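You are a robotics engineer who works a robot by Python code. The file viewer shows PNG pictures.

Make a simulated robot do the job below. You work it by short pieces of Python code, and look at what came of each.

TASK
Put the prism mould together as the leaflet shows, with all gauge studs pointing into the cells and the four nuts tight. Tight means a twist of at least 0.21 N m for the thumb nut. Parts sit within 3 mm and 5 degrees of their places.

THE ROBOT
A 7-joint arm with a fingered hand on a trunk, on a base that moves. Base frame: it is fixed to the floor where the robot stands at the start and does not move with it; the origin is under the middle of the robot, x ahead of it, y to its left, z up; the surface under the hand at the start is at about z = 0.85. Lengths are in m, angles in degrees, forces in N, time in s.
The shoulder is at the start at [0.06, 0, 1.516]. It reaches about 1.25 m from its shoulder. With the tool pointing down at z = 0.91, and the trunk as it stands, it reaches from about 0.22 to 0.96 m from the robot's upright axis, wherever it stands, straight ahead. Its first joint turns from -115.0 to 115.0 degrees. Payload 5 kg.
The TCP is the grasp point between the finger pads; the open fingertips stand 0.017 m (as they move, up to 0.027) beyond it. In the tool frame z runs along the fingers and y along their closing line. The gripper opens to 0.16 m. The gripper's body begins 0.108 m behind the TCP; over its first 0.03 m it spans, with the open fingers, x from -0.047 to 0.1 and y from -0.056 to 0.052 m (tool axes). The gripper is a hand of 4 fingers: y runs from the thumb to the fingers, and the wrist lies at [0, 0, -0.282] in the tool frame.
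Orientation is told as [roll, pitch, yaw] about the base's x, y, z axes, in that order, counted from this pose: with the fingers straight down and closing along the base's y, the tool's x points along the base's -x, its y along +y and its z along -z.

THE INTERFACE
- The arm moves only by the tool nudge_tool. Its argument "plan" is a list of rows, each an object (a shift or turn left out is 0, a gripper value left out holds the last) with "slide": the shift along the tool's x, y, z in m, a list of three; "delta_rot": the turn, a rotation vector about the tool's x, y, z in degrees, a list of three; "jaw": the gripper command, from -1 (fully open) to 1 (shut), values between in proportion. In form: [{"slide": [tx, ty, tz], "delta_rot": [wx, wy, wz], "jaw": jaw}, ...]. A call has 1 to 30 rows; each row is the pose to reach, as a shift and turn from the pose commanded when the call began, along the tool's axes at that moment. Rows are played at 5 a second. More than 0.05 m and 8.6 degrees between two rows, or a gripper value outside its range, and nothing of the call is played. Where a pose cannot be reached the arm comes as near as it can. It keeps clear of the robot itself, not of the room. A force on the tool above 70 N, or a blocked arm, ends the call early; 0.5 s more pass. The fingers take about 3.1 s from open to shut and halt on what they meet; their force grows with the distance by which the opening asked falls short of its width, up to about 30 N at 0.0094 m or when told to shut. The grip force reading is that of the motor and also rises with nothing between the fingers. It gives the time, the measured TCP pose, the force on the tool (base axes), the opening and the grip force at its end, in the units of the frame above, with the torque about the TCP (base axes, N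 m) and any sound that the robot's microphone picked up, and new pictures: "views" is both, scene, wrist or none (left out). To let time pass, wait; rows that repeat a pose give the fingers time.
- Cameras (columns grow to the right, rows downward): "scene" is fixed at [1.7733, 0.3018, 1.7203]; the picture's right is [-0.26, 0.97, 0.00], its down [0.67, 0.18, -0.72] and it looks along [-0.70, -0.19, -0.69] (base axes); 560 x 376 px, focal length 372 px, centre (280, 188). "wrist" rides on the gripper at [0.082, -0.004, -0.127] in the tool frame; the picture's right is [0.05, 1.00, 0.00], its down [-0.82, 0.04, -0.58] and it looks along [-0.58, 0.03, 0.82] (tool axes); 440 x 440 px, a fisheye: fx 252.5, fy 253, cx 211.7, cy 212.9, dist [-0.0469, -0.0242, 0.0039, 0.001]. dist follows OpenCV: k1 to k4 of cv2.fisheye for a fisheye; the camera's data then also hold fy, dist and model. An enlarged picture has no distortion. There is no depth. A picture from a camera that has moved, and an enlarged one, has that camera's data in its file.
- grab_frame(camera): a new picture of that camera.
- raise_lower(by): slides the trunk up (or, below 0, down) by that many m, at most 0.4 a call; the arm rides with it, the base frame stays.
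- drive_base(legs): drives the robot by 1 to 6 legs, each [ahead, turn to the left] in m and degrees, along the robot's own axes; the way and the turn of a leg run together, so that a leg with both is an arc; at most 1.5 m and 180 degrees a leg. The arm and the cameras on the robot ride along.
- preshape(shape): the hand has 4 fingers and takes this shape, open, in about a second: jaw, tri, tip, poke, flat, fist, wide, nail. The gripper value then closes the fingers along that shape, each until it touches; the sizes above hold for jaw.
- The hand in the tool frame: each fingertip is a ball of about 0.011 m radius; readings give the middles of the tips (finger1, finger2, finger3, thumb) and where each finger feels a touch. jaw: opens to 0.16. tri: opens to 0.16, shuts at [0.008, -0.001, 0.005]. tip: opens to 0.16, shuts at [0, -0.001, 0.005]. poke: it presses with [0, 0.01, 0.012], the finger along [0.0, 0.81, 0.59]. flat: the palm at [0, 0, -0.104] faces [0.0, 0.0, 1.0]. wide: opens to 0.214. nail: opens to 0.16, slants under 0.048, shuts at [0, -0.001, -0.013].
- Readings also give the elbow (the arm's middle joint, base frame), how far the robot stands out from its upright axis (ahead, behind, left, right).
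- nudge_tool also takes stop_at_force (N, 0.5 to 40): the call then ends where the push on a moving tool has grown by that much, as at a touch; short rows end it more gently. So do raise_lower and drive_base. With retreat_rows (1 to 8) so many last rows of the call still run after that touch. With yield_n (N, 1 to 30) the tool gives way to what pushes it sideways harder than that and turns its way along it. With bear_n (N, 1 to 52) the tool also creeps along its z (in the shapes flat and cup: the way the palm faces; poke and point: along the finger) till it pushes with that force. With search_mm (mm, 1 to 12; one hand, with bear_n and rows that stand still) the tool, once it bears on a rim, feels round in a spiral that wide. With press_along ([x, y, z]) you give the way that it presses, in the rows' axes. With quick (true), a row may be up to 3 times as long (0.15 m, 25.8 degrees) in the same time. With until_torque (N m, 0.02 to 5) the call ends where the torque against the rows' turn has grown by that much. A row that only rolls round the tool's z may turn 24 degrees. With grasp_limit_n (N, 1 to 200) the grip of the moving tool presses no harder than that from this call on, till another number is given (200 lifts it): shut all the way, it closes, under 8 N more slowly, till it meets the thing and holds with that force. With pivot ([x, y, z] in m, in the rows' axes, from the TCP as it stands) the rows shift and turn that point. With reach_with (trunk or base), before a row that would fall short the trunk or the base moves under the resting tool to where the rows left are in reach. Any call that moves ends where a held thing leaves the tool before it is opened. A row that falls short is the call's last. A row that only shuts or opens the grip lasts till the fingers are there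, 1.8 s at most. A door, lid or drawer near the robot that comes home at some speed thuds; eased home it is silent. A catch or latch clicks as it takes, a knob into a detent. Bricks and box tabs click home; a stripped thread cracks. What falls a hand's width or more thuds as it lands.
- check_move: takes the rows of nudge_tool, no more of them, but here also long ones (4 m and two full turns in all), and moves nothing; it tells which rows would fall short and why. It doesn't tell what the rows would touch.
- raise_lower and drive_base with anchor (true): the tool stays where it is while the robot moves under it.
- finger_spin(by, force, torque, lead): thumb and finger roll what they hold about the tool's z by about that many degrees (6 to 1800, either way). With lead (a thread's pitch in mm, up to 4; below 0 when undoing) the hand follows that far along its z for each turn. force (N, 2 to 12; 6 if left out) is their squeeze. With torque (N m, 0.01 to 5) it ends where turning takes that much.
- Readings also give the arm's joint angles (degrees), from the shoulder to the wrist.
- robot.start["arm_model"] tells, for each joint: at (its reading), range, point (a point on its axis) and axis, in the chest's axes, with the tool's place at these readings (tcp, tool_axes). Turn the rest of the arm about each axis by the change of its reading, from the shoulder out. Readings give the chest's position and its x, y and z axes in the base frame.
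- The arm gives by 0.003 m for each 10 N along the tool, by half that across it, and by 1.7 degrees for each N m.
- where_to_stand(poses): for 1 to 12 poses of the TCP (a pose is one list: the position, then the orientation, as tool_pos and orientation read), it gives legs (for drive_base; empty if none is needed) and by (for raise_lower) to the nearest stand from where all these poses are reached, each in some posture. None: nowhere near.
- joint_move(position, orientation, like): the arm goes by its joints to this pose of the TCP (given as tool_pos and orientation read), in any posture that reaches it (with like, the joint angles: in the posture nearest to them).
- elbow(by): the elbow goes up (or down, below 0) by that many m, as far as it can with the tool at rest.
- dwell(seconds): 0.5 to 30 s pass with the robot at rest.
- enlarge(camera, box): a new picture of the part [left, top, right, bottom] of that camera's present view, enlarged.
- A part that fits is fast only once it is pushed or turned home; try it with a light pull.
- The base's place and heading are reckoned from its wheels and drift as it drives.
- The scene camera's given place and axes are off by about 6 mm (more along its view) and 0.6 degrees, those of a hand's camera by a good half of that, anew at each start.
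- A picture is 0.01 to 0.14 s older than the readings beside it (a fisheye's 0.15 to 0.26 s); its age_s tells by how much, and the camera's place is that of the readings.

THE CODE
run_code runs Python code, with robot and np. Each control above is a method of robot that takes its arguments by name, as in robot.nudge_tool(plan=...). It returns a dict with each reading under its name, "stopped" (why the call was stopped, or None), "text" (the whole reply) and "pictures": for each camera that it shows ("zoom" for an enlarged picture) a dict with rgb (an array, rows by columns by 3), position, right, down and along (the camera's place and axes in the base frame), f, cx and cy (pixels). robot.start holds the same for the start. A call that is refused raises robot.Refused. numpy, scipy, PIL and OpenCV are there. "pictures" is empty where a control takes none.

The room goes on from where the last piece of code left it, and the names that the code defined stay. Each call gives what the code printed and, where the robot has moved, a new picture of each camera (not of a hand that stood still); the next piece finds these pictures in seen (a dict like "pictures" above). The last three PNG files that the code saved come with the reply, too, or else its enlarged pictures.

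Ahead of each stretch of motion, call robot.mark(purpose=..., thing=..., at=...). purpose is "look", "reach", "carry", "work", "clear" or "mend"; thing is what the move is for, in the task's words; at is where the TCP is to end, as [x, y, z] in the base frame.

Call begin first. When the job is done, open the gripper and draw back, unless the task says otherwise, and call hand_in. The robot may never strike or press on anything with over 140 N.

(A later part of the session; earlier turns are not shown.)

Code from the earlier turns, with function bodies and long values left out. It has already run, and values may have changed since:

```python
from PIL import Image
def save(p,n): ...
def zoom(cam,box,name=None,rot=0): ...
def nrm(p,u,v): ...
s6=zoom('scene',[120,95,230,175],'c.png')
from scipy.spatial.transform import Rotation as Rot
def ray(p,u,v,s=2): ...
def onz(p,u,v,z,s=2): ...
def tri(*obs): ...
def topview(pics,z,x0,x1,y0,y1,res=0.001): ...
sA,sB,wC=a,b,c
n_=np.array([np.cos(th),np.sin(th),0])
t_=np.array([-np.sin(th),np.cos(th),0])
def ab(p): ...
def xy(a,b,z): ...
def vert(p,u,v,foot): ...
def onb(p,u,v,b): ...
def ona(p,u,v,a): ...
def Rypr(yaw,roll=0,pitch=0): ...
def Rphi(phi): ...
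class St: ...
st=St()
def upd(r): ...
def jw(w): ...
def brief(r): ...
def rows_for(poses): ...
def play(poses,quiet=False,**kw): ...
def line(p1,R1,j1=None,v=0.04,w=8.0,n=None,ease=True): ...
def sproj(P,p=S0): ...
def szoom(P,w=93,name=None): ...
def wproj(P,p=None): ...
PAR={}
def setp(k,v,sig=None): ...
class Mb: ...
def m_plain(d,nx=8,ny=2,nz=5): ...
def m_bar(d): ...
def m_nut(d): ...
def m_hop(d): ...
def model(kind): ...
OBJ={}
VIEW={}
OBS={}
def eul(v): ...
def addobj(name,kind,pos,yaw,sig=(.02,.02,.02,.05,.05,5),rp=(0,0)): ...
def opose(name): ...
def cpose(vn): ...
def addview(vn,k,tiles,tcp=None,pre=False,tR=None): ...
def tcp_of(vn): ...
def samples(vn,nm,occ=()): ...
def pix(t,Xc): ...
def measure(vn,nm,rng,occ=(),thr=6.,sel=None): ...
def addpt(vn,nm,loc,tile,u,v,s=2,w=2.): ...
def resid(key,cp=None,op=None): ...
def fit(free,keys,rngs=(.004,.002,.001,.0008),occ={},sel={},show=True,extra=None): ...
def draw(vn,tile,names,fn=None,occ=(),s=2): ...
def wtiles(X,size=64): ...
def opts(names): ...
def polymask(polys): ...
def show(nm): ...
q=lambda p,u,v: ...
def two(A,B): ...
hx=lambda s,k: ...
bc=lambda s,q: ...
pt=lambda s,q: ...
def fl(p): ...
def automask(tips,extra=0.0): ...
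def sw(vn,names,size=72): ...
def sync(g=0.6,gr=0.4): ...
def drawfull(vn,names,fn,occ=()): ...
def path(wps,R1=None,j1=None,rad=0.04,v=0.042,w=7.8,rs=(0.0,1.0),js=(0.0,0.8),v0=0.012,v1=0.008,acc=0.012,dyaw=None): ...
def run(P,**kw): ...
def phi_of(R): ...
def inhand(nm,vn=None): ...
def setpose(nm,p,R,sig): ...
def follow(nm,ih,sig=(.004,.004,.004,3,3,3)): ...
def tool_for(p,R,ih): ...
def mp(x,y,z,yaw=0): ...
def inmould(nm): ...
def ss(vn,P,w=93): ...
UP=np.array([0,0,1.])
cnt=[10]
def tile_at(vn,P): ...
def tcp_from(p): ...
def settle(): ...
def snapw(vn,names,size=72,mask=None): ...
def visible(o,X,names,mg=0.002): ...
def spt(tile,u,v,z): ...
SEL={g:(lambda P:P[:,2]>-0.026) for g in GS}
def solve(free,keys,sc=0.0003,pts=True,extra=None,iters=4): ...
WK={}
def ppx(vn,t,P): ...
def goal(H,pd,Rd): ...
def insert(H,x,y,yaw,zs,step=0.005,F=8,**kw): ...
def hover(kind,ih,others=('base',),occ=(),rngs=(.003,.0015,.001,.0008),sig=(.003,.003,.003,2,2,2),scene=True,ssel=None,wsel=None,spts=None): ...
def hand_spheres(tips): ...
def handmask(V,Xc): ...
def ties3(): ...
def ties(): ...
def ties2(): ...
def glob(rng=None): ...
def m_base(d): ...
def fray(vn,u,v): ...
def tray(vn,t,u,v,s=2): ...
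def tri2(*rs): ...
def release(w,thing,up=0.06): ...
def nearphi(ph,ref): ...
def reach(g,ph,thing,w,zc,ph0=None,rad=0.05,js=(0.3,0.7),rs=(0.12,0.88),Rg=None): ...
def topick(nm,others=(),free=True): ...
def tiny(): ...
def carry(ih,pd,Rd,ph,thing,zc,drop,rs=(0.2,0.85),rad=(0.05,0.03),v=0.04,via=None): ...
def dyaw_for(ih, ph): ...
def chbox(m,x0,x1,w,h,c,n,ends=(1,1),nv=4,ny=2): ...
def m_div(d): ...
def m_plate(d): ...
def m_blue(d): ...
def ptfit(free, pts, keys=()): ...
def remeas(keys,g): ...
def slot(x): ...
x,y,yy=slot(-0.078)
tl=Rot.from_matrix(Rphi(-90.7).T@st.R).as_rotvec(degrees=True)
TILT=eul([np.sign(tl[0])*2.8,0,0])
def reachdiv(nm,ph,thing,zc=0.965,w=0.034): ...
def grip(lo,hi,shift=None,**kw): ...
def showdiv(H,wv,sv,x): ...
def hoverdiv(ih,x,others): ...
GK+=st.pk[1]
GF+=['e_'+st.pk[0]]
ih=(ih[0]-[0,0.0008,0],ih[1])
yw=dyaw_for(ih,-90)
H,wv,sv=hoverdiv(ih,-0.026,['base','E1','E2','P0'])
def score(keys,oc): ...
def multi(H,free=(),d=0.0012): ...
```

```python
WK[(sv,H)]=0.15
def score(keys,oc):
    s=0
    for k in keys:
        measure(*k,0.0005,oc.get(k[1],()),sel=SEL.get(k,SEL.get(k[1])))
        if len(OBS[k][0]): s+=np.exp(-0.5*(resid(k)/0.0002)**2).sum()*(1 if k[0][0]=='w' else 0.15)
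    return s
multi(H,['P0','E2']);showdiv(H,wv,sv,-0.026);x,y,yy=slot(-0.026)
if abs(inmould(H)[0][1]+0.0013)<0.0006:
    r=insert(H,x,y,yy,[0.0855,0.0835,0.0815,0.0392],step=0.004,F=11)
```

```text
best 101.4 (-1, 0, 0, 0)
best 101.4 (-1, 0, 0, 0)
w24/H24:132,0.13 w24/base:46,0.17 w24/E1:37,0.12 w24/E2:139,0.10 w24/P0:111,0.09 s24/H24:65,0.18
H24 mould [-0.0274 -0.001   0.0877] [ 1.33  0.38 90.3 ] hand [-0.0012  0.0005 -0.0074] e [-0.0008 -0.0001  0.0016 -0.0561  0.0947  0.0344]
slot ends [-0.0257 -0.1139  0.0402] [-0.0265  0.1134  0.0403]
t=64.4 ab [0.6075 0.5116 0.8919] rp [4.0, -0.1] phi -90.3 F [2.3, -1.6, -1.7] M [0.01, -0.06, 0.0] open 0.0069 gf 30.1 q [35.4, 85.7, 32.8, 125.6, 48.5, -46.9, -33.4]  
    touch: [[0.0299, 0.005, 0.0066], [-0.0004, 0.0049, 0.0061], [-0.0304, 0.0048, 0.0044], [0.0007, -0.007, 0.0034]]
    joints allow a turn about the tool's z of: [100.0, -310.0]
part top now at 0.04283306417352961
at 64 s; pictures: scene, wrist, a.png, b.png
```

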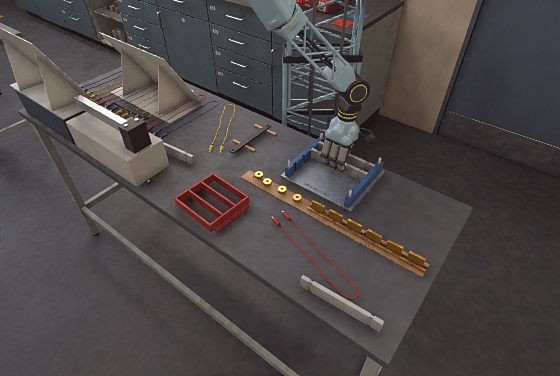

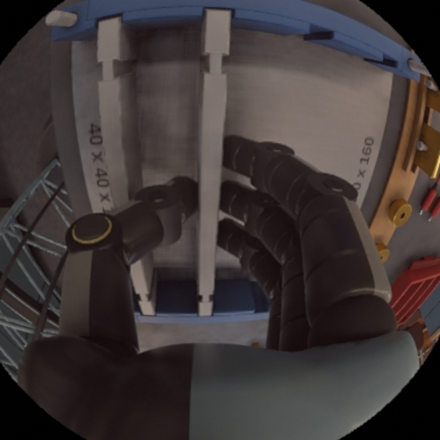

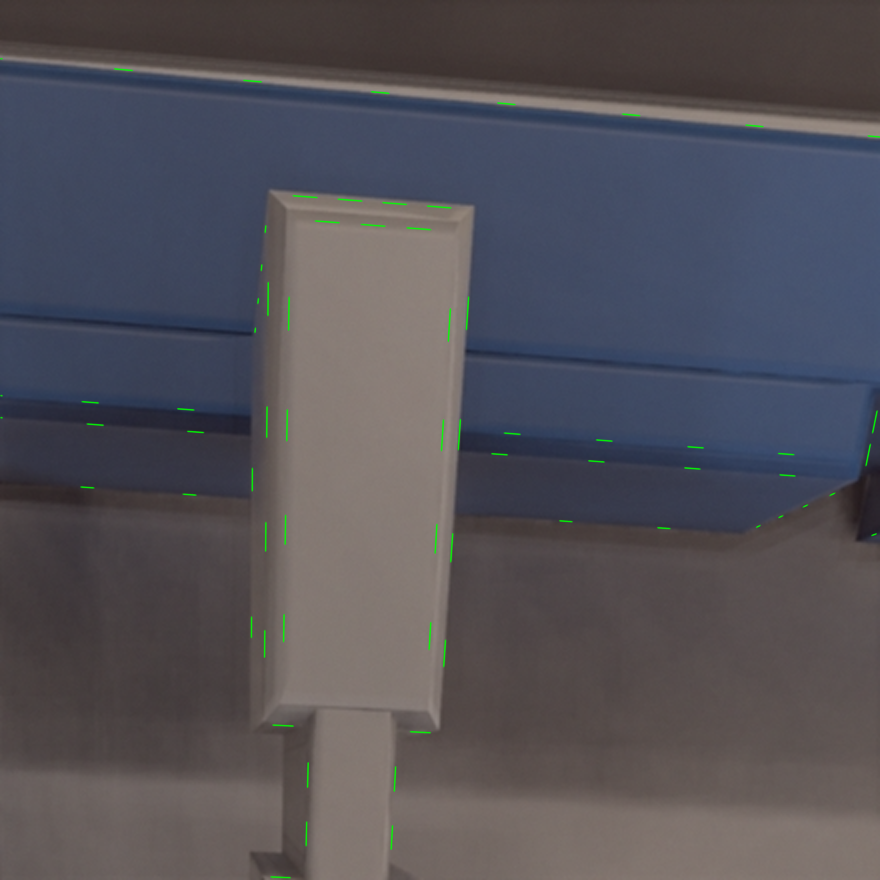

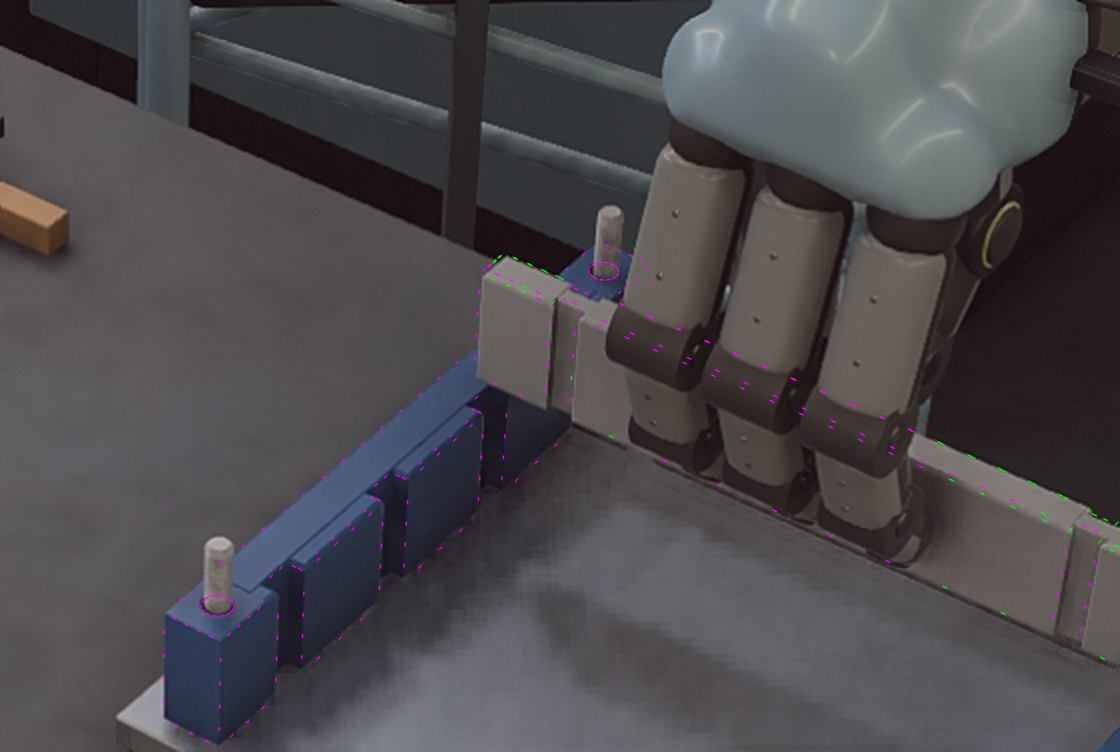

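```python
addobj('P1','div',mp(x,y,0.04)[0],PAR['base'][5]+yy,sig=(.0005,.0005,.001,.5,.3,.3))
r=release(0.020,'second divider');brief(r)
TILT=eul([-3.5,0,0]);ph=nearphi(PAR['dC'][5]+22.5,-90)
p,R=opose('dC');Rg=Rphi(ph)@TILT;g=p+UP*-0.0065+Rphi(ph)[:,1]*0.0008
P=path([np.r_[st.cp[:2],0.965],np.r_[g[:2],0.945],g],Rg,jw(0.034),rad=0.04,dyaw=ph-st.phi,js=(0.3,0.7),rs=(0.12,0.88));print(len(P))
print(robot.check_move(plan=rows_for(P))['text']);tiny()
```

```text
t=66.8 ab [0.6088 0.5117 0.8927] rp [3.8, 0.0] phi -90.4 F [5.0, -0.5, 1.3] M [0.06, 0.11, -0.05] open 0.0231 gf 0.1 q [35.4, 85.4, 32.7, 125.4, 49.0, -46.3, -33.8]  
    mean force: [1.32, -0.89, 0.56]
    touch: [-, -, -, [0.0005, -0.0493, -0.0143]]
    joints allow a turn about the tool's z of: [90.0, -310.0]
18
would fall short: row 18 (row 18: the arm is stretched; short by 0.007 m and 0.0 degrees; the last pose is in reach with the trunk moved by -0.05 m; with reach_with the robot looks for a place from which the rows are in reach)
fingertips at the last pose, as now bent (base frame): [[1.3, 0.346, 0.874], [1.29, 0.318, 0.875], [1.279, 0.29, 0.875], [1.249, 0.332, 0.876]]
at 67 s; pictures: scene, wrist, a.png
```

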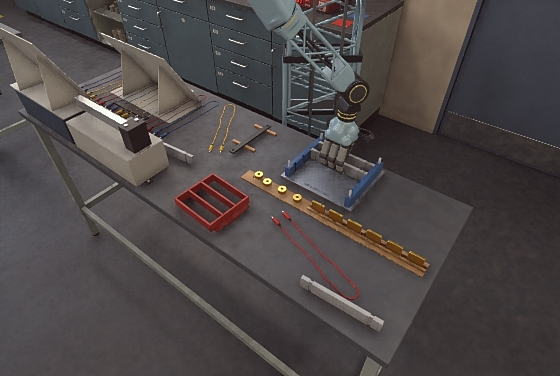

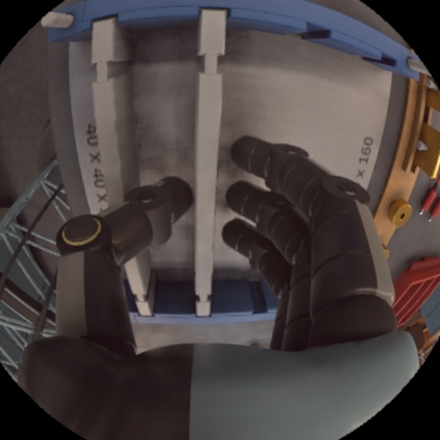

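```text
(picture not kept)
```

```python
robot.mark(purpose='reach',thing='third divider',at=fl(g))
gh=g+UP*0.065
P=path([st.cp+n_*0.002+UP*0.008,np.r_[(st.cp+n_*0.003)[:2],0.965],gh+UP*0.01-(n_+t_*.6)*0.08,gh],Rg,jw(0.034),rad=[0.003,0.04,0.04],dyaw=ph-st.phi,js=(0.3,0.7),rs=(0.15,0.9),v0=0.006)
r=run(P);st.phi=ph;settle();sync(0.5,0.3);print(st.p-gh)
dz=g[2]-st.p[2]
r=robot.raise_lower(by=float(dz));upd(r);brief(r);st.cp=st.cp+UP*dz;settle();sync(0.7,0.3)
ih=topick('dC')
ss('sP',[mp(-0.05,-0.08,0.03)[0],mp(-0.05,0.08,0.03)[0]],80)
oc={n:[x for x in ('P0','P1','E1','E2') if x!=n] for n in ('P0','P1')}
fit(['P0','P1'],[('sP','P0'),('sP','P1')],(.002,.001,.0007),occ=oc);print(inmould('P0'),inmould('P1'))
draw('sP',VIEW['sP']['tiles'][0],['P0','P1'],'a.png',occ=['P0','P1','E1']);
```

```text
t=70.7 ab [1.0496 0.7853 0.9448] rp [3.1, 0.2] phi -86.9 F [0.2, 0.6, -0.7] M [-0.04, 0.0, -0.01] open 0.0325 gf 0.1 q [16.2, 99.1, 53.1, 33.2, 114.7, -60.5, -129.4]  
    joints allow a turn about the tool's z of: [310.0, -40.0]
[-0.0001  0.0007  0.0006]
t=72.2 ab [1.0491 0.7852 0.881 ] rp [3.5, 0.2] phi -86.9 F [-0.2, -0.9, -0.4] M [-0.01, 0.0, 0.02] open 0.0325 gf 0.1 q [16.1, 98.9, 52.1, 33.3, 115.5, -60.0, -129.4]  
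w25/dC:151,0.15
e [ 0.0008 -0.0002 -0.0019 -0.0853  0.165  -0.068 ] in hand [ 0.0008 -0.0009 -0.0077] [ -0.15  -5.25 179.8 ]
sP/P0:104,0.24 sP/P1:93,0.20
(array([-0.0787, -0.0007,  0.0402]), array([ 0.5344,  0.0468, 90.1716])) (array([-0.0264,  0.0002,  0.0408]), array([ 0.4264,  0.1431, 90.2605]))
at 72 s; pictures: scene, wrist, a.png
```

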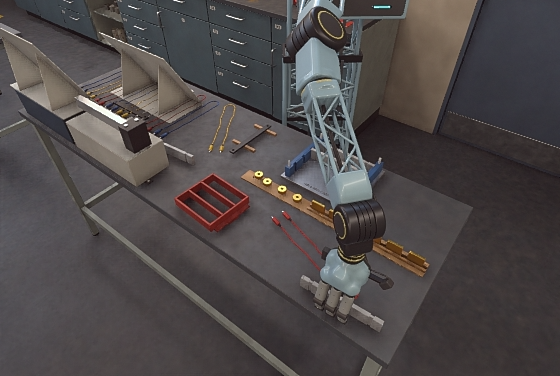

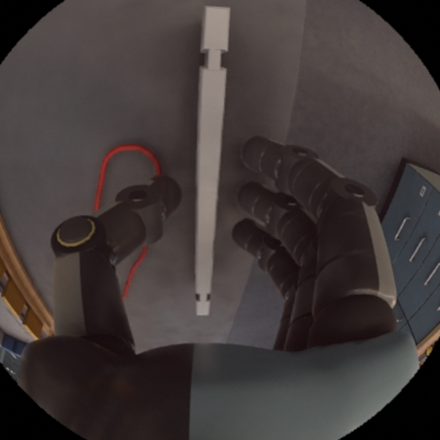

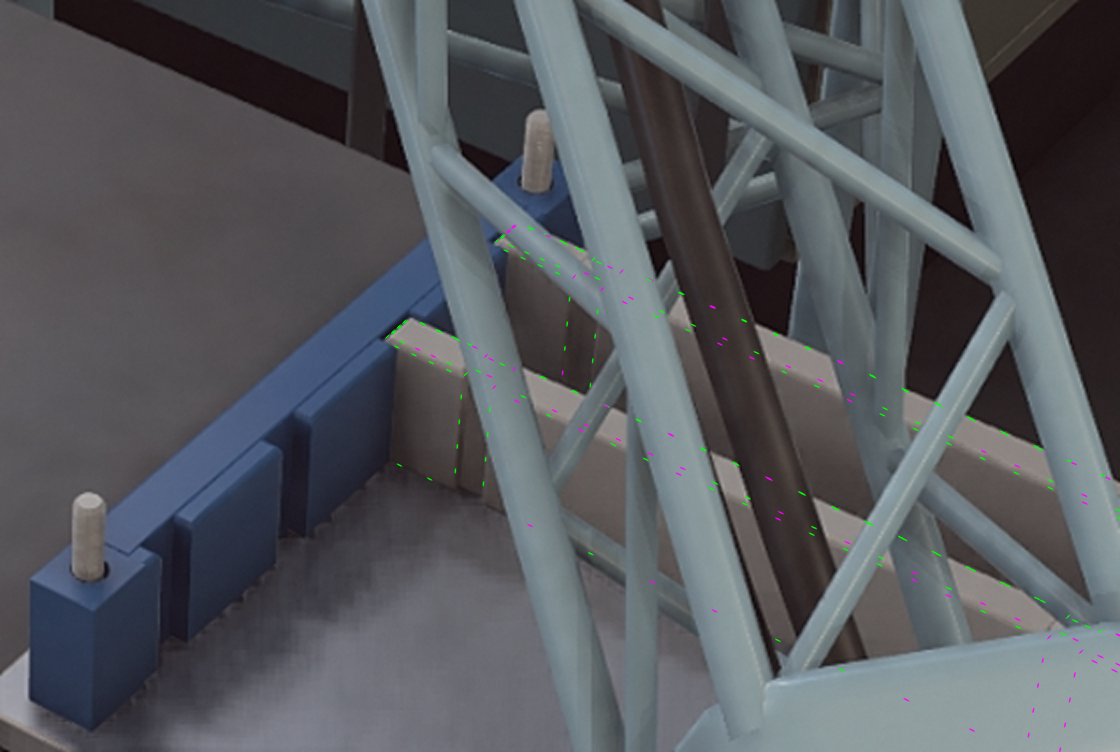

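```python
GK+=st.pk[1];GF+=['e_'+st.pk[0]]
grip(0.005,0.016)
yw=dyaw_for(ih,-90);pd,Rd=mp(0.026,0,0.086,yw);tp,tR=tool_for(pd,Rd,ih)
robot.mark(purpose='carry',thing='third divider',at=fl(tp-UP*0.046))
r=robot.raise_lower(by=float(-dz));upd(r);brief(r);st.cp=st.cp-UP*dz;settle();sync(0.5,0.3)
r=run(path([st.cp-(n_+t_*.6)*0.08+UP*0.035,np.r_[tp[:2],0.98],tp],tR,rs=(0.1,0.8),dyaw=-90-st.phi,rad=[0.05,0.03],v=0.04));st.phi=-90
settle();sync(0.5,0.3)
def hoverdiv(ih,x,others):
    WK[('s%d'%(cnt[0]+1),'H%d'%(cnt[0]+1))]=0.2
    H,wv,sv=hover('div',ih,others,rngs=(.003,.002,.001,.0006),spts=[mp(x,-0.09,0.06)[0],mp(x,0.09,0.06)[0]],sig=(.002,.002,.002,1.5,1.5,1.5))
    multi(H,[o for o in others if o[0]=='P']+['E2']);showdiv(H,wv,sv,x);return H,wv,sv
H,wv,sv=hoverdiv(ih,0.026,['base','E1','E2','P0','P1']);print(inmould('P0'),inmould('P1'));x,y,yy=slot(0.026)
```

```text
grip 0.0061 26.2 [[0.0299, 0.0117, 0.0067], [-0.0002, 0.0117, 0.0074], [-0.0301, 0.0116, 0.0065], [-0.0006, -0.0201, 0.0049]] [1.9, -0.5, 1.3]
t=75.0 ab [1.0492 0.7865 0.9439] rp [3.3, 0.2] phi -86.9 F [-0.1, -0.2, -7.9] M [0.01, 0.01, 0.0] open 0.0045 gf 30.3 q [16.1, 99.1, 52.3, 33.3, 115.3, -60.0, -129.3]  
    touch: [[0.0298, 0.0027, 0.0059], [-0.0007, 0.0037, 0.0054], [-0.0306, 0.0033, 0.0058], [0.001, -0.0079, 0.0054]]
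t=78.5 ab [0.6606 0.51   0.9364] rp [3.3, -0.4] phi -90.0 F [0.2, 0.3, -8.3] M [-0.01, 0.01, 0.0] open 0.0045 gf 30.4 q [36.7, 77.7, 32.9, 124.9, 57.6, -39.8, -42.1]  
    touch: [[0.03, 0.0032, 0.0063], [0.0007, 0.0037, 0.0059], [-0.0298, 0.0045, 0.0059], [-0.0002, -0.0081, 0.0048]]
    joints allow a turn about the tool's z of: [160.0, -310.0]
w26/H26:133,0.10 w26/base:45,0.28 w26/E1:30,0.14 w26/E2:132,0.13 w26/P0:94,0.21 w26/P1:107,0.11 s26/H26:74,0.33
H26 mould [ 0.0253 -0.0001  0.0849] [ 1.21  0.75 90.57] hand [ 0.0012 -0.0006 -0.0065] e [-0.001  -0.0002  0.0007  0.1329  0.1587 -0.0883]
best 104.9 (0, 0, 1, 0)
best 104.9 (0, 0, 1, 0)
w26/H26:132,0.10 w26/base:44,0.26 w26/E1:29,0.09 w26/E2:130,0.07 w26/P0:96,0.10 w26/P1:107,0.08 s26/H26:55,0.22
H26 mould [ 0.0254 -0.      0.0855] [ 1.12  0.37 90.65] hand [ 0.0008 -0.0006 -0.0071] e [-0.0007  0.0002  0.0007  0.0248  0.1311 -0.0229]
(array([-0.0782, -0.0005,  0.0401]), array([-0.0075,  0.0107, 90.0895])) (array([-0.0263, -0.0001,  0.0407]), array([ 0.3544,  0.0714, 90.2116]))
slot ends [ 0.0263 -0.1137  0.0402] [0.0255 0.1137 0.04  ]
at 78 s; pictures: scene, wrist, a.png, b.png
```

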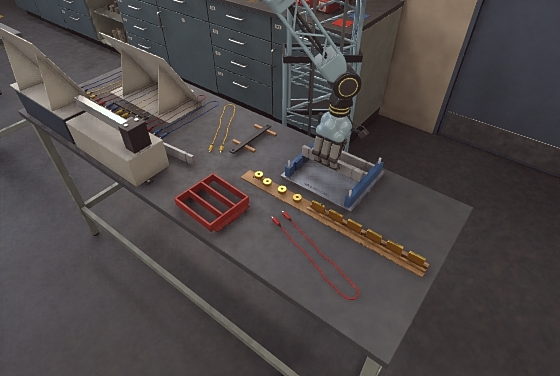

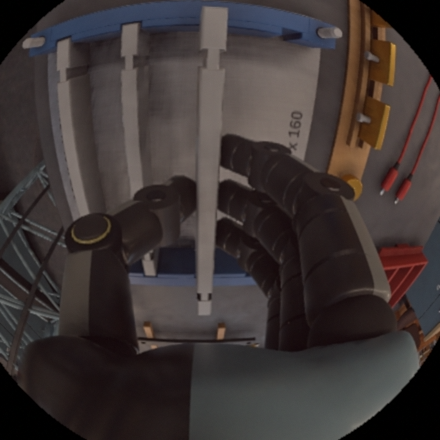

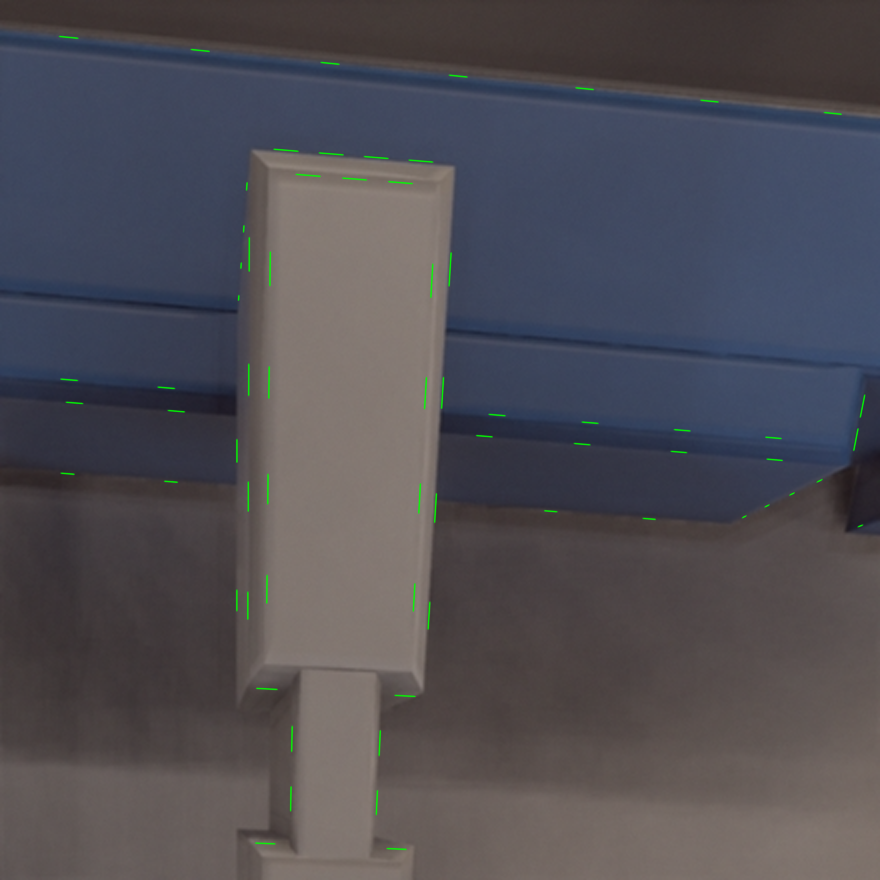

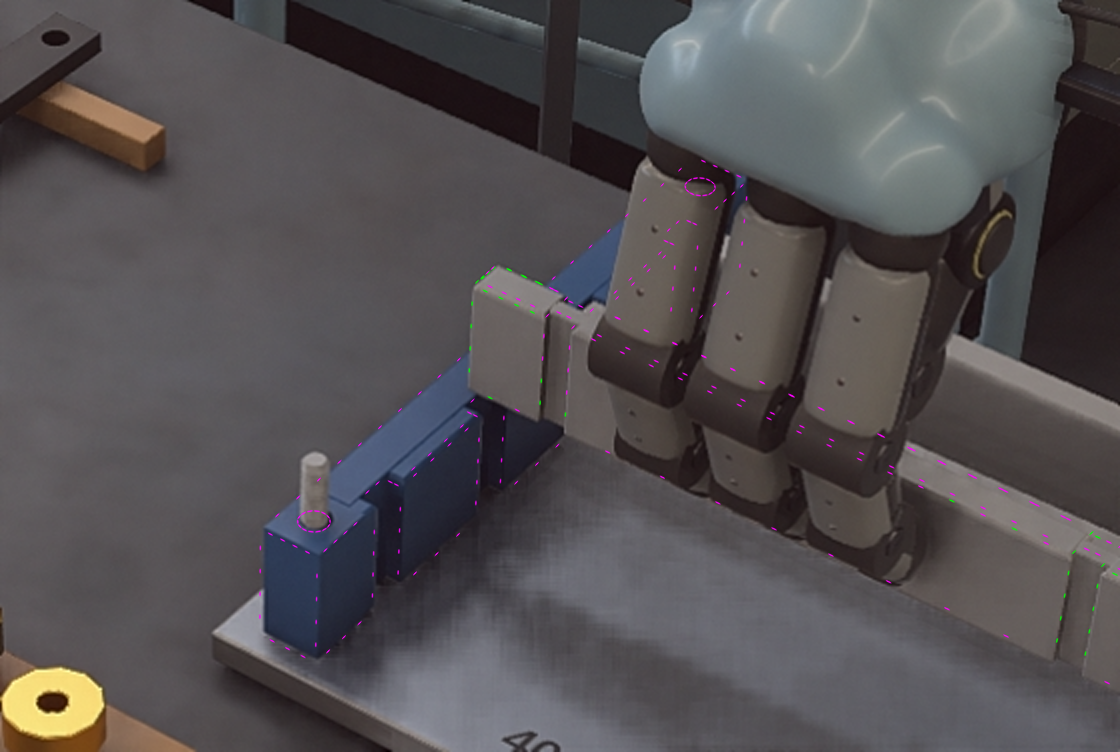

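```python
r=insert(H,x,y+0.0002,yy,[0.084,0.0825,0.081,0.0392],step=0.004,F=11);print(r['fingertips']);tiny()
```

```text
t=81.5 ab [0.6607 0.5105 0.8938] rp [4.6, 0.3] phi -90.8 F [-2.2, -1.0, -4.9] M [0.08, -0.04, -0.03] open 0.0046 gf 29.6 q [36.7, 83.1, 31.9, 121.7, 52.0, -42.0, -38.9]  
    touch: [[0.0303, 0.003, 0.0054], [0.0001, 0.0043, 0.0059], [-0.0304, 0.003, 0.0059], [0.0001, -0.0086, 0.0053]]
    joints allow a turn about the tool's z of: [120.0, -310.0]
part top now at 0.041947542905418356
[[0.03, 0.0099, 0.0068], [0.0001, 0.011, 0.0061], [-0.0308, 0.0131, 0.0065], [0.0003, -0.0171, 0.0046]]
at 82 s; pictures: scene, wrist, a.png
```

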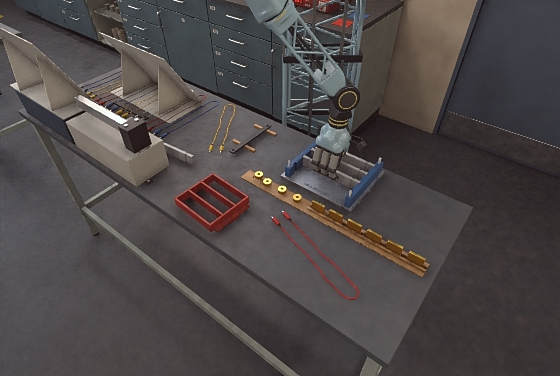

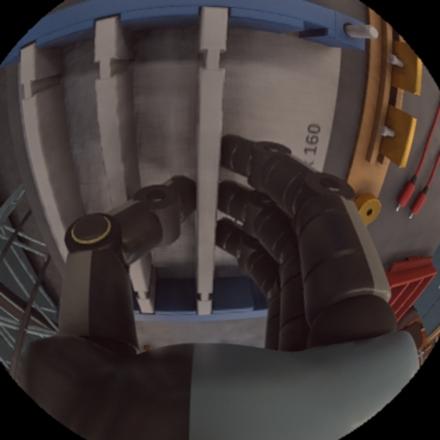

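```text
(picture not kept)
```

```python
addobj('P2','div',mp(x,y,0.04)[0],PAR['base'][5]+yy,sig=(.0005,.0005,.001,.5,.3,.3))
for g_ in (.001,.0007): remeas(GK,g_);c=solve(GF,GK,0.00025,extra=ties3,iters=5)
for k in ('cam_w','cam_s'): print(k,PAR[k],c[k])
show('base');show('dD');show('hop')
for nm,a,b in [('box bottom',(wC,715,213),(s6,506,665)),('box top',(wC,695,362),(s6,447,428)),('block',(wC,622,558),(s6,280,250)),('block foot',(wC,651,401),(s6,341,458))]:
    X,e=tri2(tray('w0',*a),tray('s0',*b));print(nm,ab(X),round(e,4))
tiny()
```

```text
cam_w [ 0.0024 -0.002  -0.0006  0.0017 -0.3156 -0.0022] [0.0002 0.0002 0.0003 0.0402 0.0422 0.0463]
cam_s [ 0.0068 -0.002   0.0044 -0.1335 -0.1848  0.0231] [0.0007 0.0005 0.0006 0.0213 0.0312 0.0268]
base ab [0.6328 0.5109 0.8596] rp [0.01 0.02] phi -0.01
dD ab [ 0.8961 -0.0344  0.8863] rp [-0. -0.] phi 95.21
hop ab [0.9919 0.2802 0.8859] rp [ 0.03 -0.02] phi -3.79
box bottom [0.9449 0.0091 0.8455] 0.0002
box top [0.944  0.0109 0.9588] 0.0001
block [ 0.9809 -0.0005  1.0501] 0.0002
block foot [ 0.9817 -0.0004  0.9625] 0.0001
at 82 s; pictures: a.png
```

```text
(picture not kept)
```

```python
r=release(0.019,'third divider');brief(r)
p,R=opose('dD');ph=PAR['dD'][5]+22.5-360;ex=R[:,0];print(ph,ab(ex))
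Rg=Rphi(ph)@TILT;g=p+ex*0.070+UP*-0.0065+Rphi(ph)[:,1]*0.0008
robot.mark(purpose='reach',thing='fourth divider',at=fl(g))
P=path([st.cp+n_*0.001+UP*0.008,np.r_[(st.cp+n_*0.002)[:2],0.975],np.r_[g[:2],0.975]+t_*0.015,g+UP*0.03,g],Rg,jw(0.032),rad=[0.003,0.04,0.04,0.02],dyaw=ph-st.phi,js=(0.3,0.7),rs=(0.1,0.8),v0=0.006,w=8.3);print(len(P))
cm=robot.check_move(plan=rows_for(P[:30]))['text'];print(cm)
if cm.startswith('every'):
    r=run(P,);st.phi=ph;settle();sync(0.5,0.3)
    SEL['dD']=None;ih=topick('dD')
tiny()
```

```text
t=83.0 ab [0.6631 0.5115 0.8923] rp [4.5, 0.2] phi -90.9 F [5.0, -2.9, 1.7] M [0.08, 0.18, -0.01] open 0.023 gf 0.1 q [36.6, 83.1, 31.7, 121.2, 52.4, -41.6, -39.3]  
    mean force: [1.7, -1.17, 2.01]
    touch: [-, -, -, [0.0001, -0.0504, -0.0155]]
    joints allow a turn about the tool's z of: [120.0, -310.0]
-264.7863330397606 [-0.0909  0.9959  0.    ]
29
every row is in reach
fingertips at the last pose, as now bent (base frame): [[0.805, -0.329, 0.875], [0.815, -0.301, 0.875], [0.823, -0.273, 0.875], [0.857, -0.314, 0.876]]
t=89.3 ab [0.8872 0.0355 0.8796] rp [3.5, 0.0] phi 95.4 F [0.4, 0.3, 0.1] M [0.01, 0.0, 0.01] open 0.0286 gf 0.0 q [88.8, 86.8, 38.3, 91.7, 96.0, -41.2, 31.4]  
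    joints allow a turn about the tool's z of: [180.0, -200.0]
w27/dD:104,0.07
e [-0.0015  0.0021 -0.0004  0.0098  0.0028  0.0241] in hand [ 0.0711 -0.0026 -0.0056] [3.5  0.01 0.03]
at 89 s; pictures: scene, wrist, a.png
```

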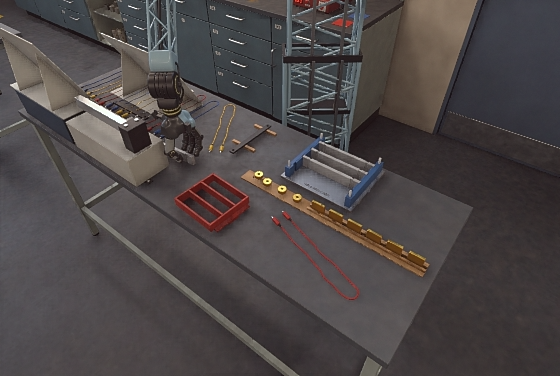

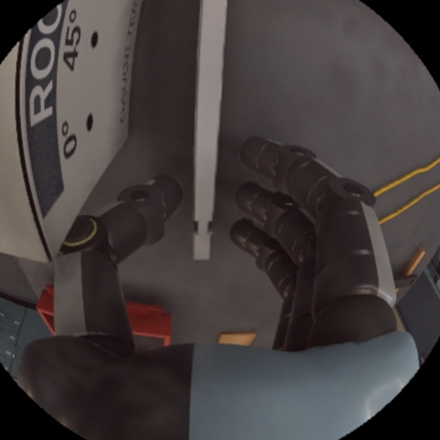

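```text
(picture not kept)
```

```python
grip(0.003,0.016,[0,-0.001,0])
q0=st.cp.copy();robot.mark(purpose='work',thing='fourth divider',at=fl(q0+ex*0.073))
r=play(line(q0+ex*0.073,st.cR,v=0.016))
r=play([(st.cp,st.cR,jw(0.024))],quiet=True);settle();sync(0.3,0.3)
setpose('dD',p+ex*0.073,R,(.003,.003,.0002,.1,.1,2))
cnt[0]+=1;wv='w%d'%cnt[0];sw(wv,['dD']);sv='s%d'%cnt[0];ss(sv,p+ex*0.12);VIEW[sv]['hand']=(st.p.copy(),st.R.copy(),st.r['fingertips'])
OBJ['dD2']='div';setpose('dD2',p+ex*0.073,R,(.003,.003,.0002,.1,.1,2));setpose('dD',p,R,(.02,.02,.02,.05,.05,5))
fit(['dD2'],[(wv,'dD2')],(.003,.002,.001,.0006));show('dD2');ih=inhand('dD2',wv);print(ih[0],st.r['opening'])
drawfull(wv,['dD2'],'a.png')
```

```text
grip 0.0056 29.7 [[0.0294, 0.0111, 0.0053], [-0.0001, 0.0114, 0.0068], [-0.0295, 0.0119, 0.0061], [-0.0007, -0.0176, 0.0042]] [0.7, 0.0, -0.1]
t=92.9 ab [0.8836 0.1071 0.8798] rp [3.5, 0.1] phi 95.3 F [-0.1, 0.1, 0.2] M [0.01, 0.05, 0.01] open 0.0057 gf 30.5 q [84.0, 87.8, 38.3, 94.6, 91.3, -41.0, 41.7]  
    touch: [[0.0294, 0.0041, 0.0062], [0.0, 0.0042, 0.0057], [-0.0292, 0.004, 0.0061], [0.0009, -0.0068, 0.0049]]
    joints allow a turn about the tool's z of: [130.0, -210.0]
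w28/dD2:103,0.10
dD2 ab [0.8918 0.0371 0.8864] rp [ 0.03 -0.03] phi 95.31
[ 0.0707 -0.001  -0.0051] 0.0239
at 95 s; pictures: scene, wrist, a.png
```

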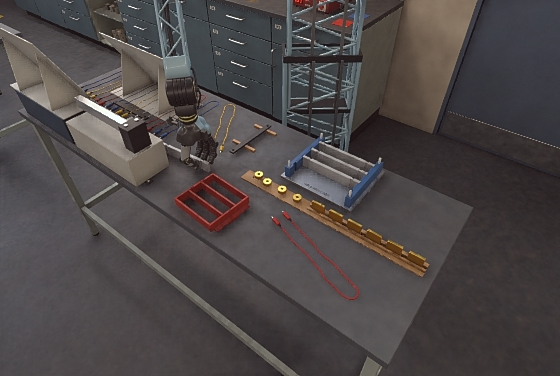

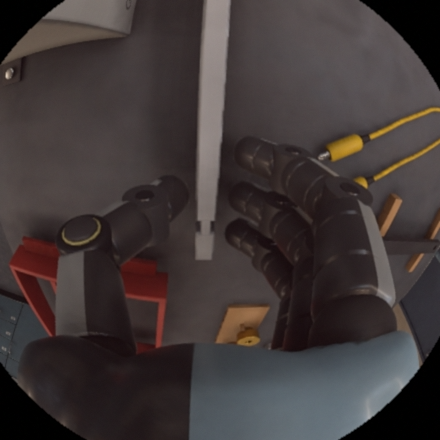

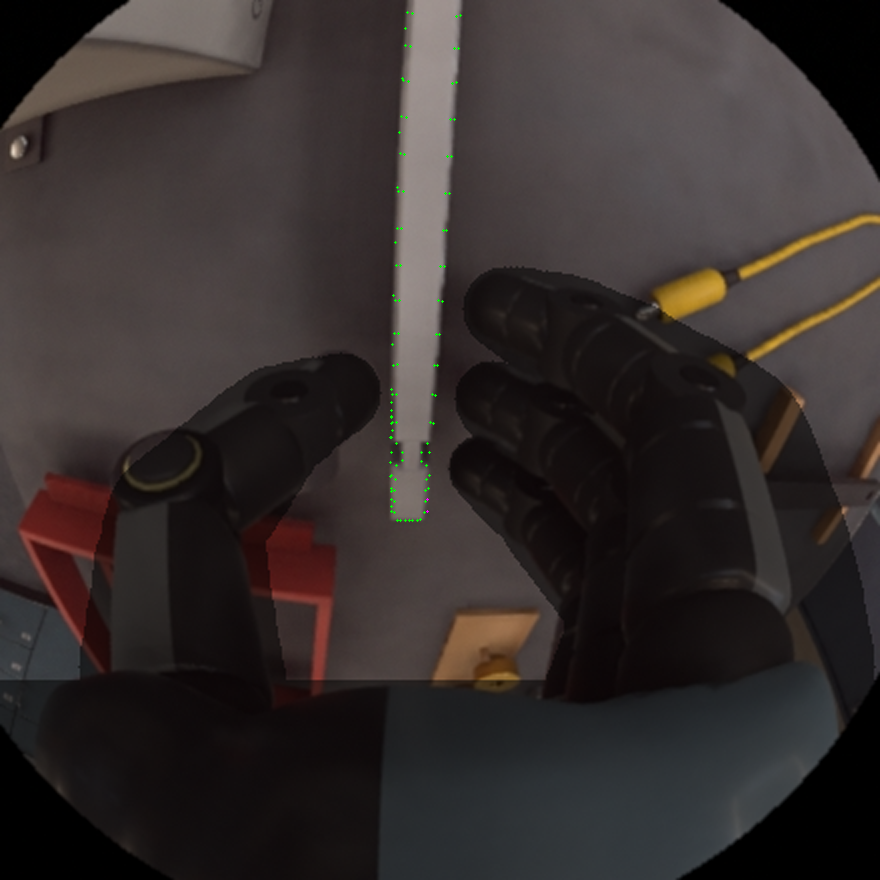

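```python
g=st.cp+st.cR[:,0]*ih[0][0]-UP*0.0008;robot.mark(purpose='reach',thing='fourth divider',at=fl(g))
r=play(line(g,st.cR,v=0.02));settle();sync(0.4,0.3)
ih=(np.array([0,-0.0005,-0.006]),ih[1])
grip(0.003,0.016)
yw=dyaw_for(ih,-90)
r=carry(ih,*mp(0.078,0,0.086,yw),-90,'fourth divider',0.985,0.046,rs=(0.23,0.92))
H,wv,sv=hoverdiv(ih,0.078,['base','E1','E2','P1','P2']);print(inmould('P1'),inmould('P2'));x,y,yy=slot(0.078)
```

```text
t=96.1 ab [0.8875 0.0376 0.8788] rp [3.5, 0.0] phi 95.3 F [-0.3, -0.4, -0.1] M [0.02, -0.02, 0.0] open 0.0239 gf 0.0 q [88.5, 88.0, 38.2, 90.6, 95.4, -41.1, 31.5]  
    joints allow a turn about the tool's z of: [180.0, -200.0]
grip 0.0073 25.7 [[0.0307, 0.0116, 0.0068], [0.0004, 0.0115, 0.0071], [-0.0304, 0.0118, 0.0063], [0.0002, -0.0208, 0.0048]] [-2.1, 0.5, 0.5]
t=103.9 ab [0.7111 0.5114 0.9385] rp [3.2, 0.1] phi -90.2 F [-0.4, -0.3, -7.9] M [-0.01, -0.02, -0.03] open 0.0063 gf 30.1 q [40.6, 79.4, 34.9, 118.8, 63.7, -39.1, -53.6]  
    touch: [[0.0303, 0.0019, 0.0044], [-0.0002, 0.0019, 0.0062], [-0.03, 0.0013, 0.0061], [-0.0001, -0.0098, 0.0046]]
    joints allow a turn about the tool's z of: [160.0, -310.0]
w29/H29:132,0.12 w29/base:65,0.26 w29/E1:58,0.13 w29/E2:125,0.19 w29/P1:96,0.15 w29/P2:112,0.15 s29/H29:91,0.20
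H29 mould [0.0751 0.0016 0.0856] [ -0.82   0.42 -90.39] hand [ 0.0012 -0.0023 -0.007 ] e [-0.002  -0.0001  0.     -0.0983  0.1186  0.0763]
best 110.6 (0, 0, 0, -1.5)
best 110.6 (0, 0, 0, -1.5)
w29/H29:132,0.09 w29/base:61,0.16 w29/E1:58,0.10 w29/E2:119,0.12 w29/P1:96,0.12 w29/P2:108,0.13 s29/H29:80,0.12
H29 mould [0.0752 0.0018 0.0858] [ -0.67   0.47 -90.46] hand [ 0.0012 -0.0024 -0.0071] e [-0.0018  0.      0.0002 -0.0831  0.0818  0.0725]
(array([-0.0261,  0.0002,  0.0405]), array([-0.2495, -0.049 , 90.1409])) (array([0.026 , 0.0004, 0.04  ]), array([ 0.0171,  0.0647, 90.1481]))
slot ends [ 0.0782 -0.1135  0.0402] [0.078  0.1142 0.0403]
at 104 s; pictures: scene, wrist, a.png, b.png
```

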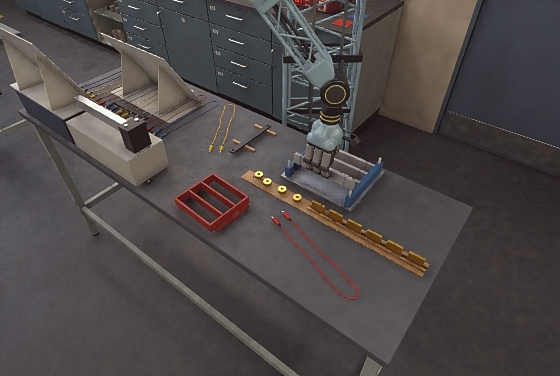

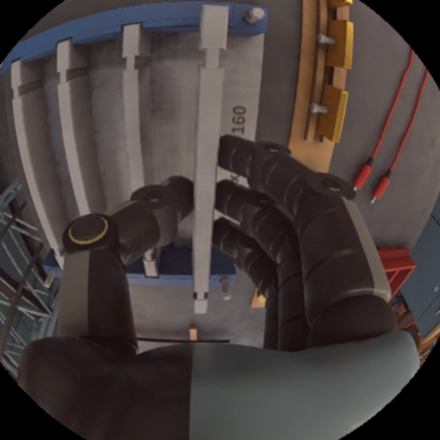

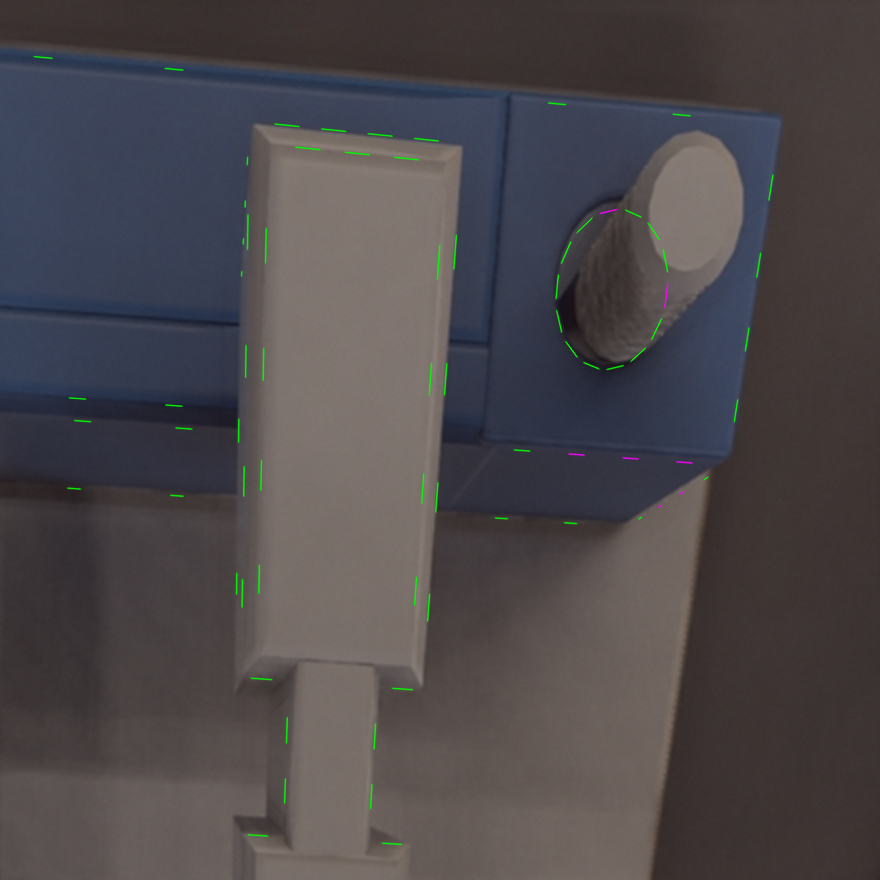

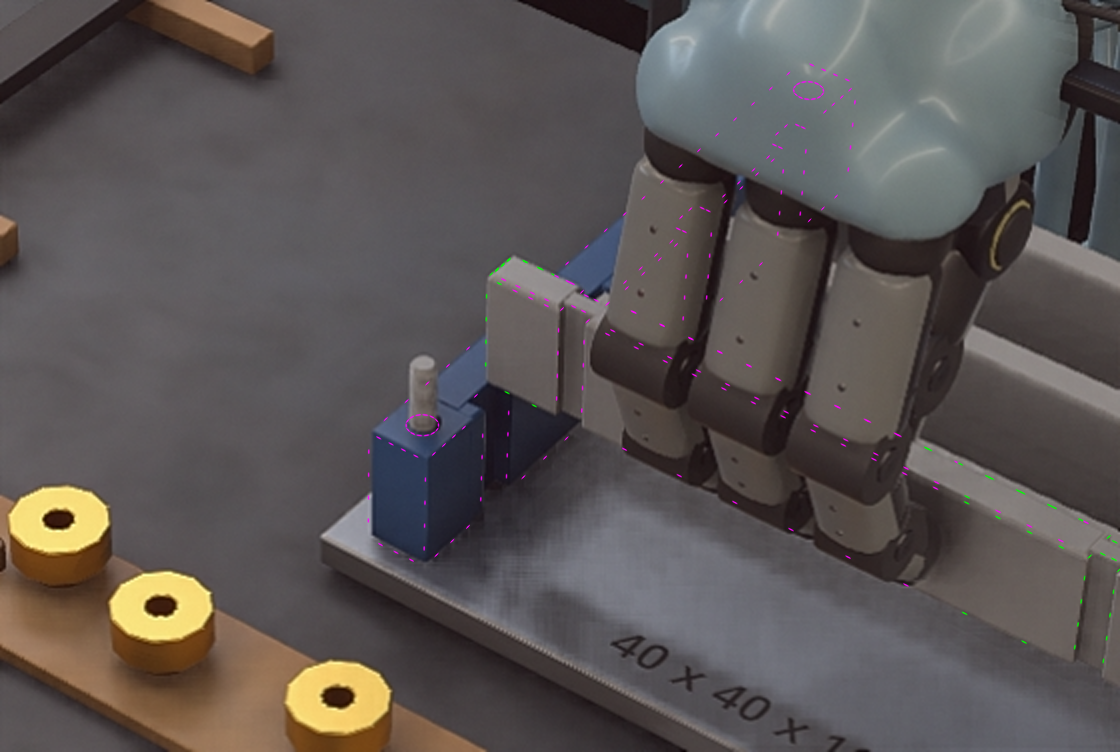

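```python
r=insert(H,x,y+0.0003,yy-180,[0.085,0.0835,0.0815,0.039],step=0.004,F=11);print(r['fingertips'])
gt=[szoom(opose(n)[0]-UP*0.02,45) for n in ('g0',)]
zz=zoom('wrist',[290,0,400,150],'a.png')
```

```text
t=107.0 ab [0.7161 0.5093 0.8932] rp [4.3, -0.6] phi -89.7 F [-2.6, -0.6, -2.4] M [-0.01, 0.03, 0.02] open 0.0064 gf 30.6 q [39.5, 85.4, 32.8, 114.0, 58.6, -39.9, -51.9]  
    touch: [[0.0308, 0.0024, 0.005], [0.0, 0.0021, 0.0063], [-0.0298, 0.0022, 0.0058], [0.0005, -0.0099, 0.0043]]
    joints allow a turn about the tool's z of: [130.0, -310.0]
part top now at 0.04052859472606318
[[0.0307, 0.01, 0.0056], [-0.0001, 0.0114, 0.0062], [-0.0305, 0.0098, 0.0055], [0.0006, -0.0191, 0.0037]]
at 107 s; pictures: scene, wrist, a.png
```

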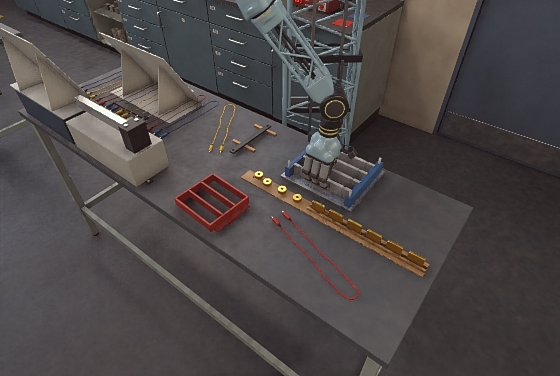

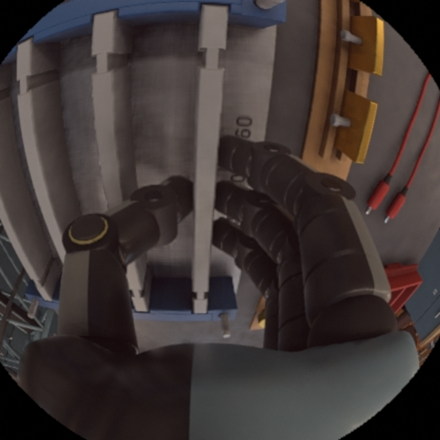

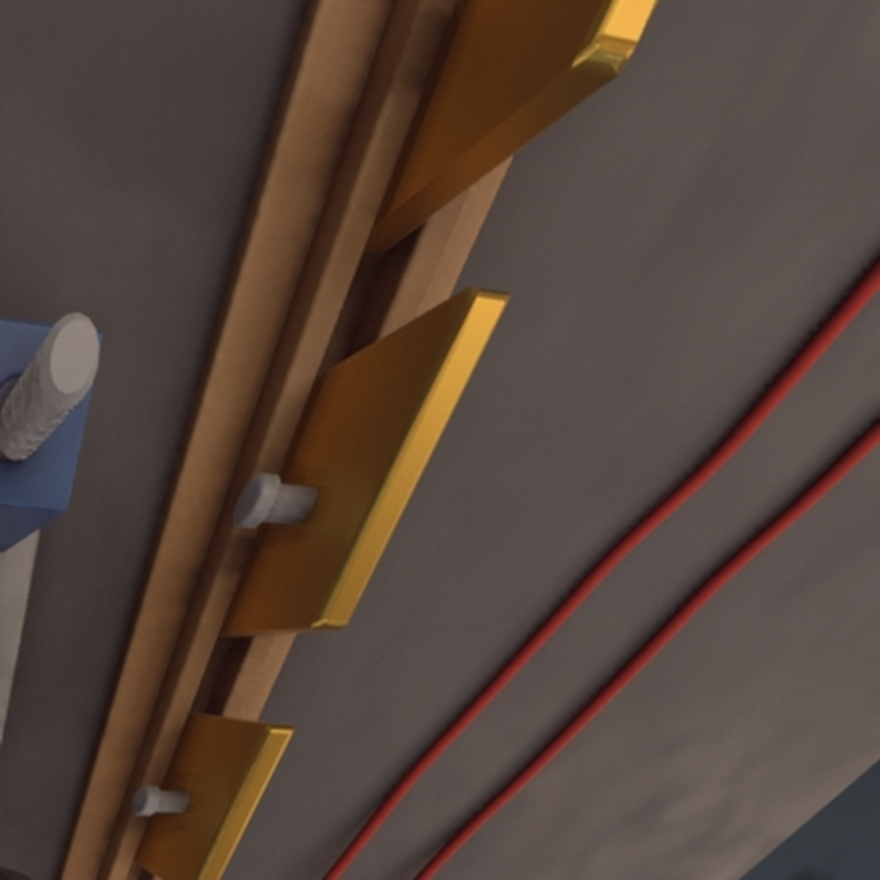

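```python
addobj('P3','div',mp(x,y,0.04)[0],PAR['base'][5]+yy,sig=(.0005,.0005,.001,.5,.3,.3))
robot.mark(purpose='clear',thing='fourth divider',at=fl(st.cp+UP*0.06))
q=st.cp-st.cR[:,1]*0.0012
r=play([(q,st.cR,jw(0.018))]*2);print(r['fingertips'])
p,R=opose('g0');g=p+UP*0.075
robot.mark(purpose='reach',thing='first stud plate',at=fl(p))
r=run(path([np.r_[st.cp[:2],0.965],g],Rphi(-89.6),None,rad=0.04,v0=0.006,rs=(0.25,0.9)));st.phi=-89.6
r=robot.preshape(shape='tip');upd(r);brief(r);print(r['fingertips']);st.jaw=-1.0;settle();sync(0.5,0.3)
z=szoom(st.p+UP*0.03,110,'a.png')
```

```text
t=107.9 ab [0.7152 0.5094 0.8917] rp [4.3, -0.6] phi -89.7 F [1.4, -1.1, -0.2] M [-0.01, 0.03, 0.02] open 0.0102 gf 0.1 q [39.4, 85.5, 32.7, 113.9, 58.5, -39.9, -51.7]  
    touch: [-, [0.0003, 0.0025, 0.0059], -, [-0.0001, -0.05, -0.0159]]
    joints allow a turn about the tool's z of: [120.0, -310.0]
[[0.0301, 0.0126, 0.0055], [0.0001, 0.0122, 0.0074], [-0.03, 0.011, 0.007], [0.0004, -0.0216, 0.0037]]
t=109.8 ab [0.8157 0.5681 0.9694] rp [0.0, -0.1] phi -89.7 F [0.5, 0.2, -0.3] M [-0.03, -0.02, 0.01] open 0.0191 gf 0.0 q [37.9, 77.6, 37.2, 103.2, 93.0, -36.3, -83.6]  
    joints allow a turn about the tool's z of: [300.0, -80.0]
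t=110.7 ab [0.8156 0.5677 0.9694] rp [0.1, 0.0] phi -89.7 F [-0.1, 0.4, 0.4] M [-0.01, -0.04, 0.03] open 0.1592 gf 0.1 q [37.9, 77.5, 37.1, 103.4, 92.7, -36.2, -83.2]  
[[0.0305, 0.1222, -0.0118], [-0.0003, 0.0891, 0.007], [-0.0305, 0.1207, -0.012], [0.0003, -0.0894, 0.0055]]
at 111 s; pictures: scene, wrist, a.png
```

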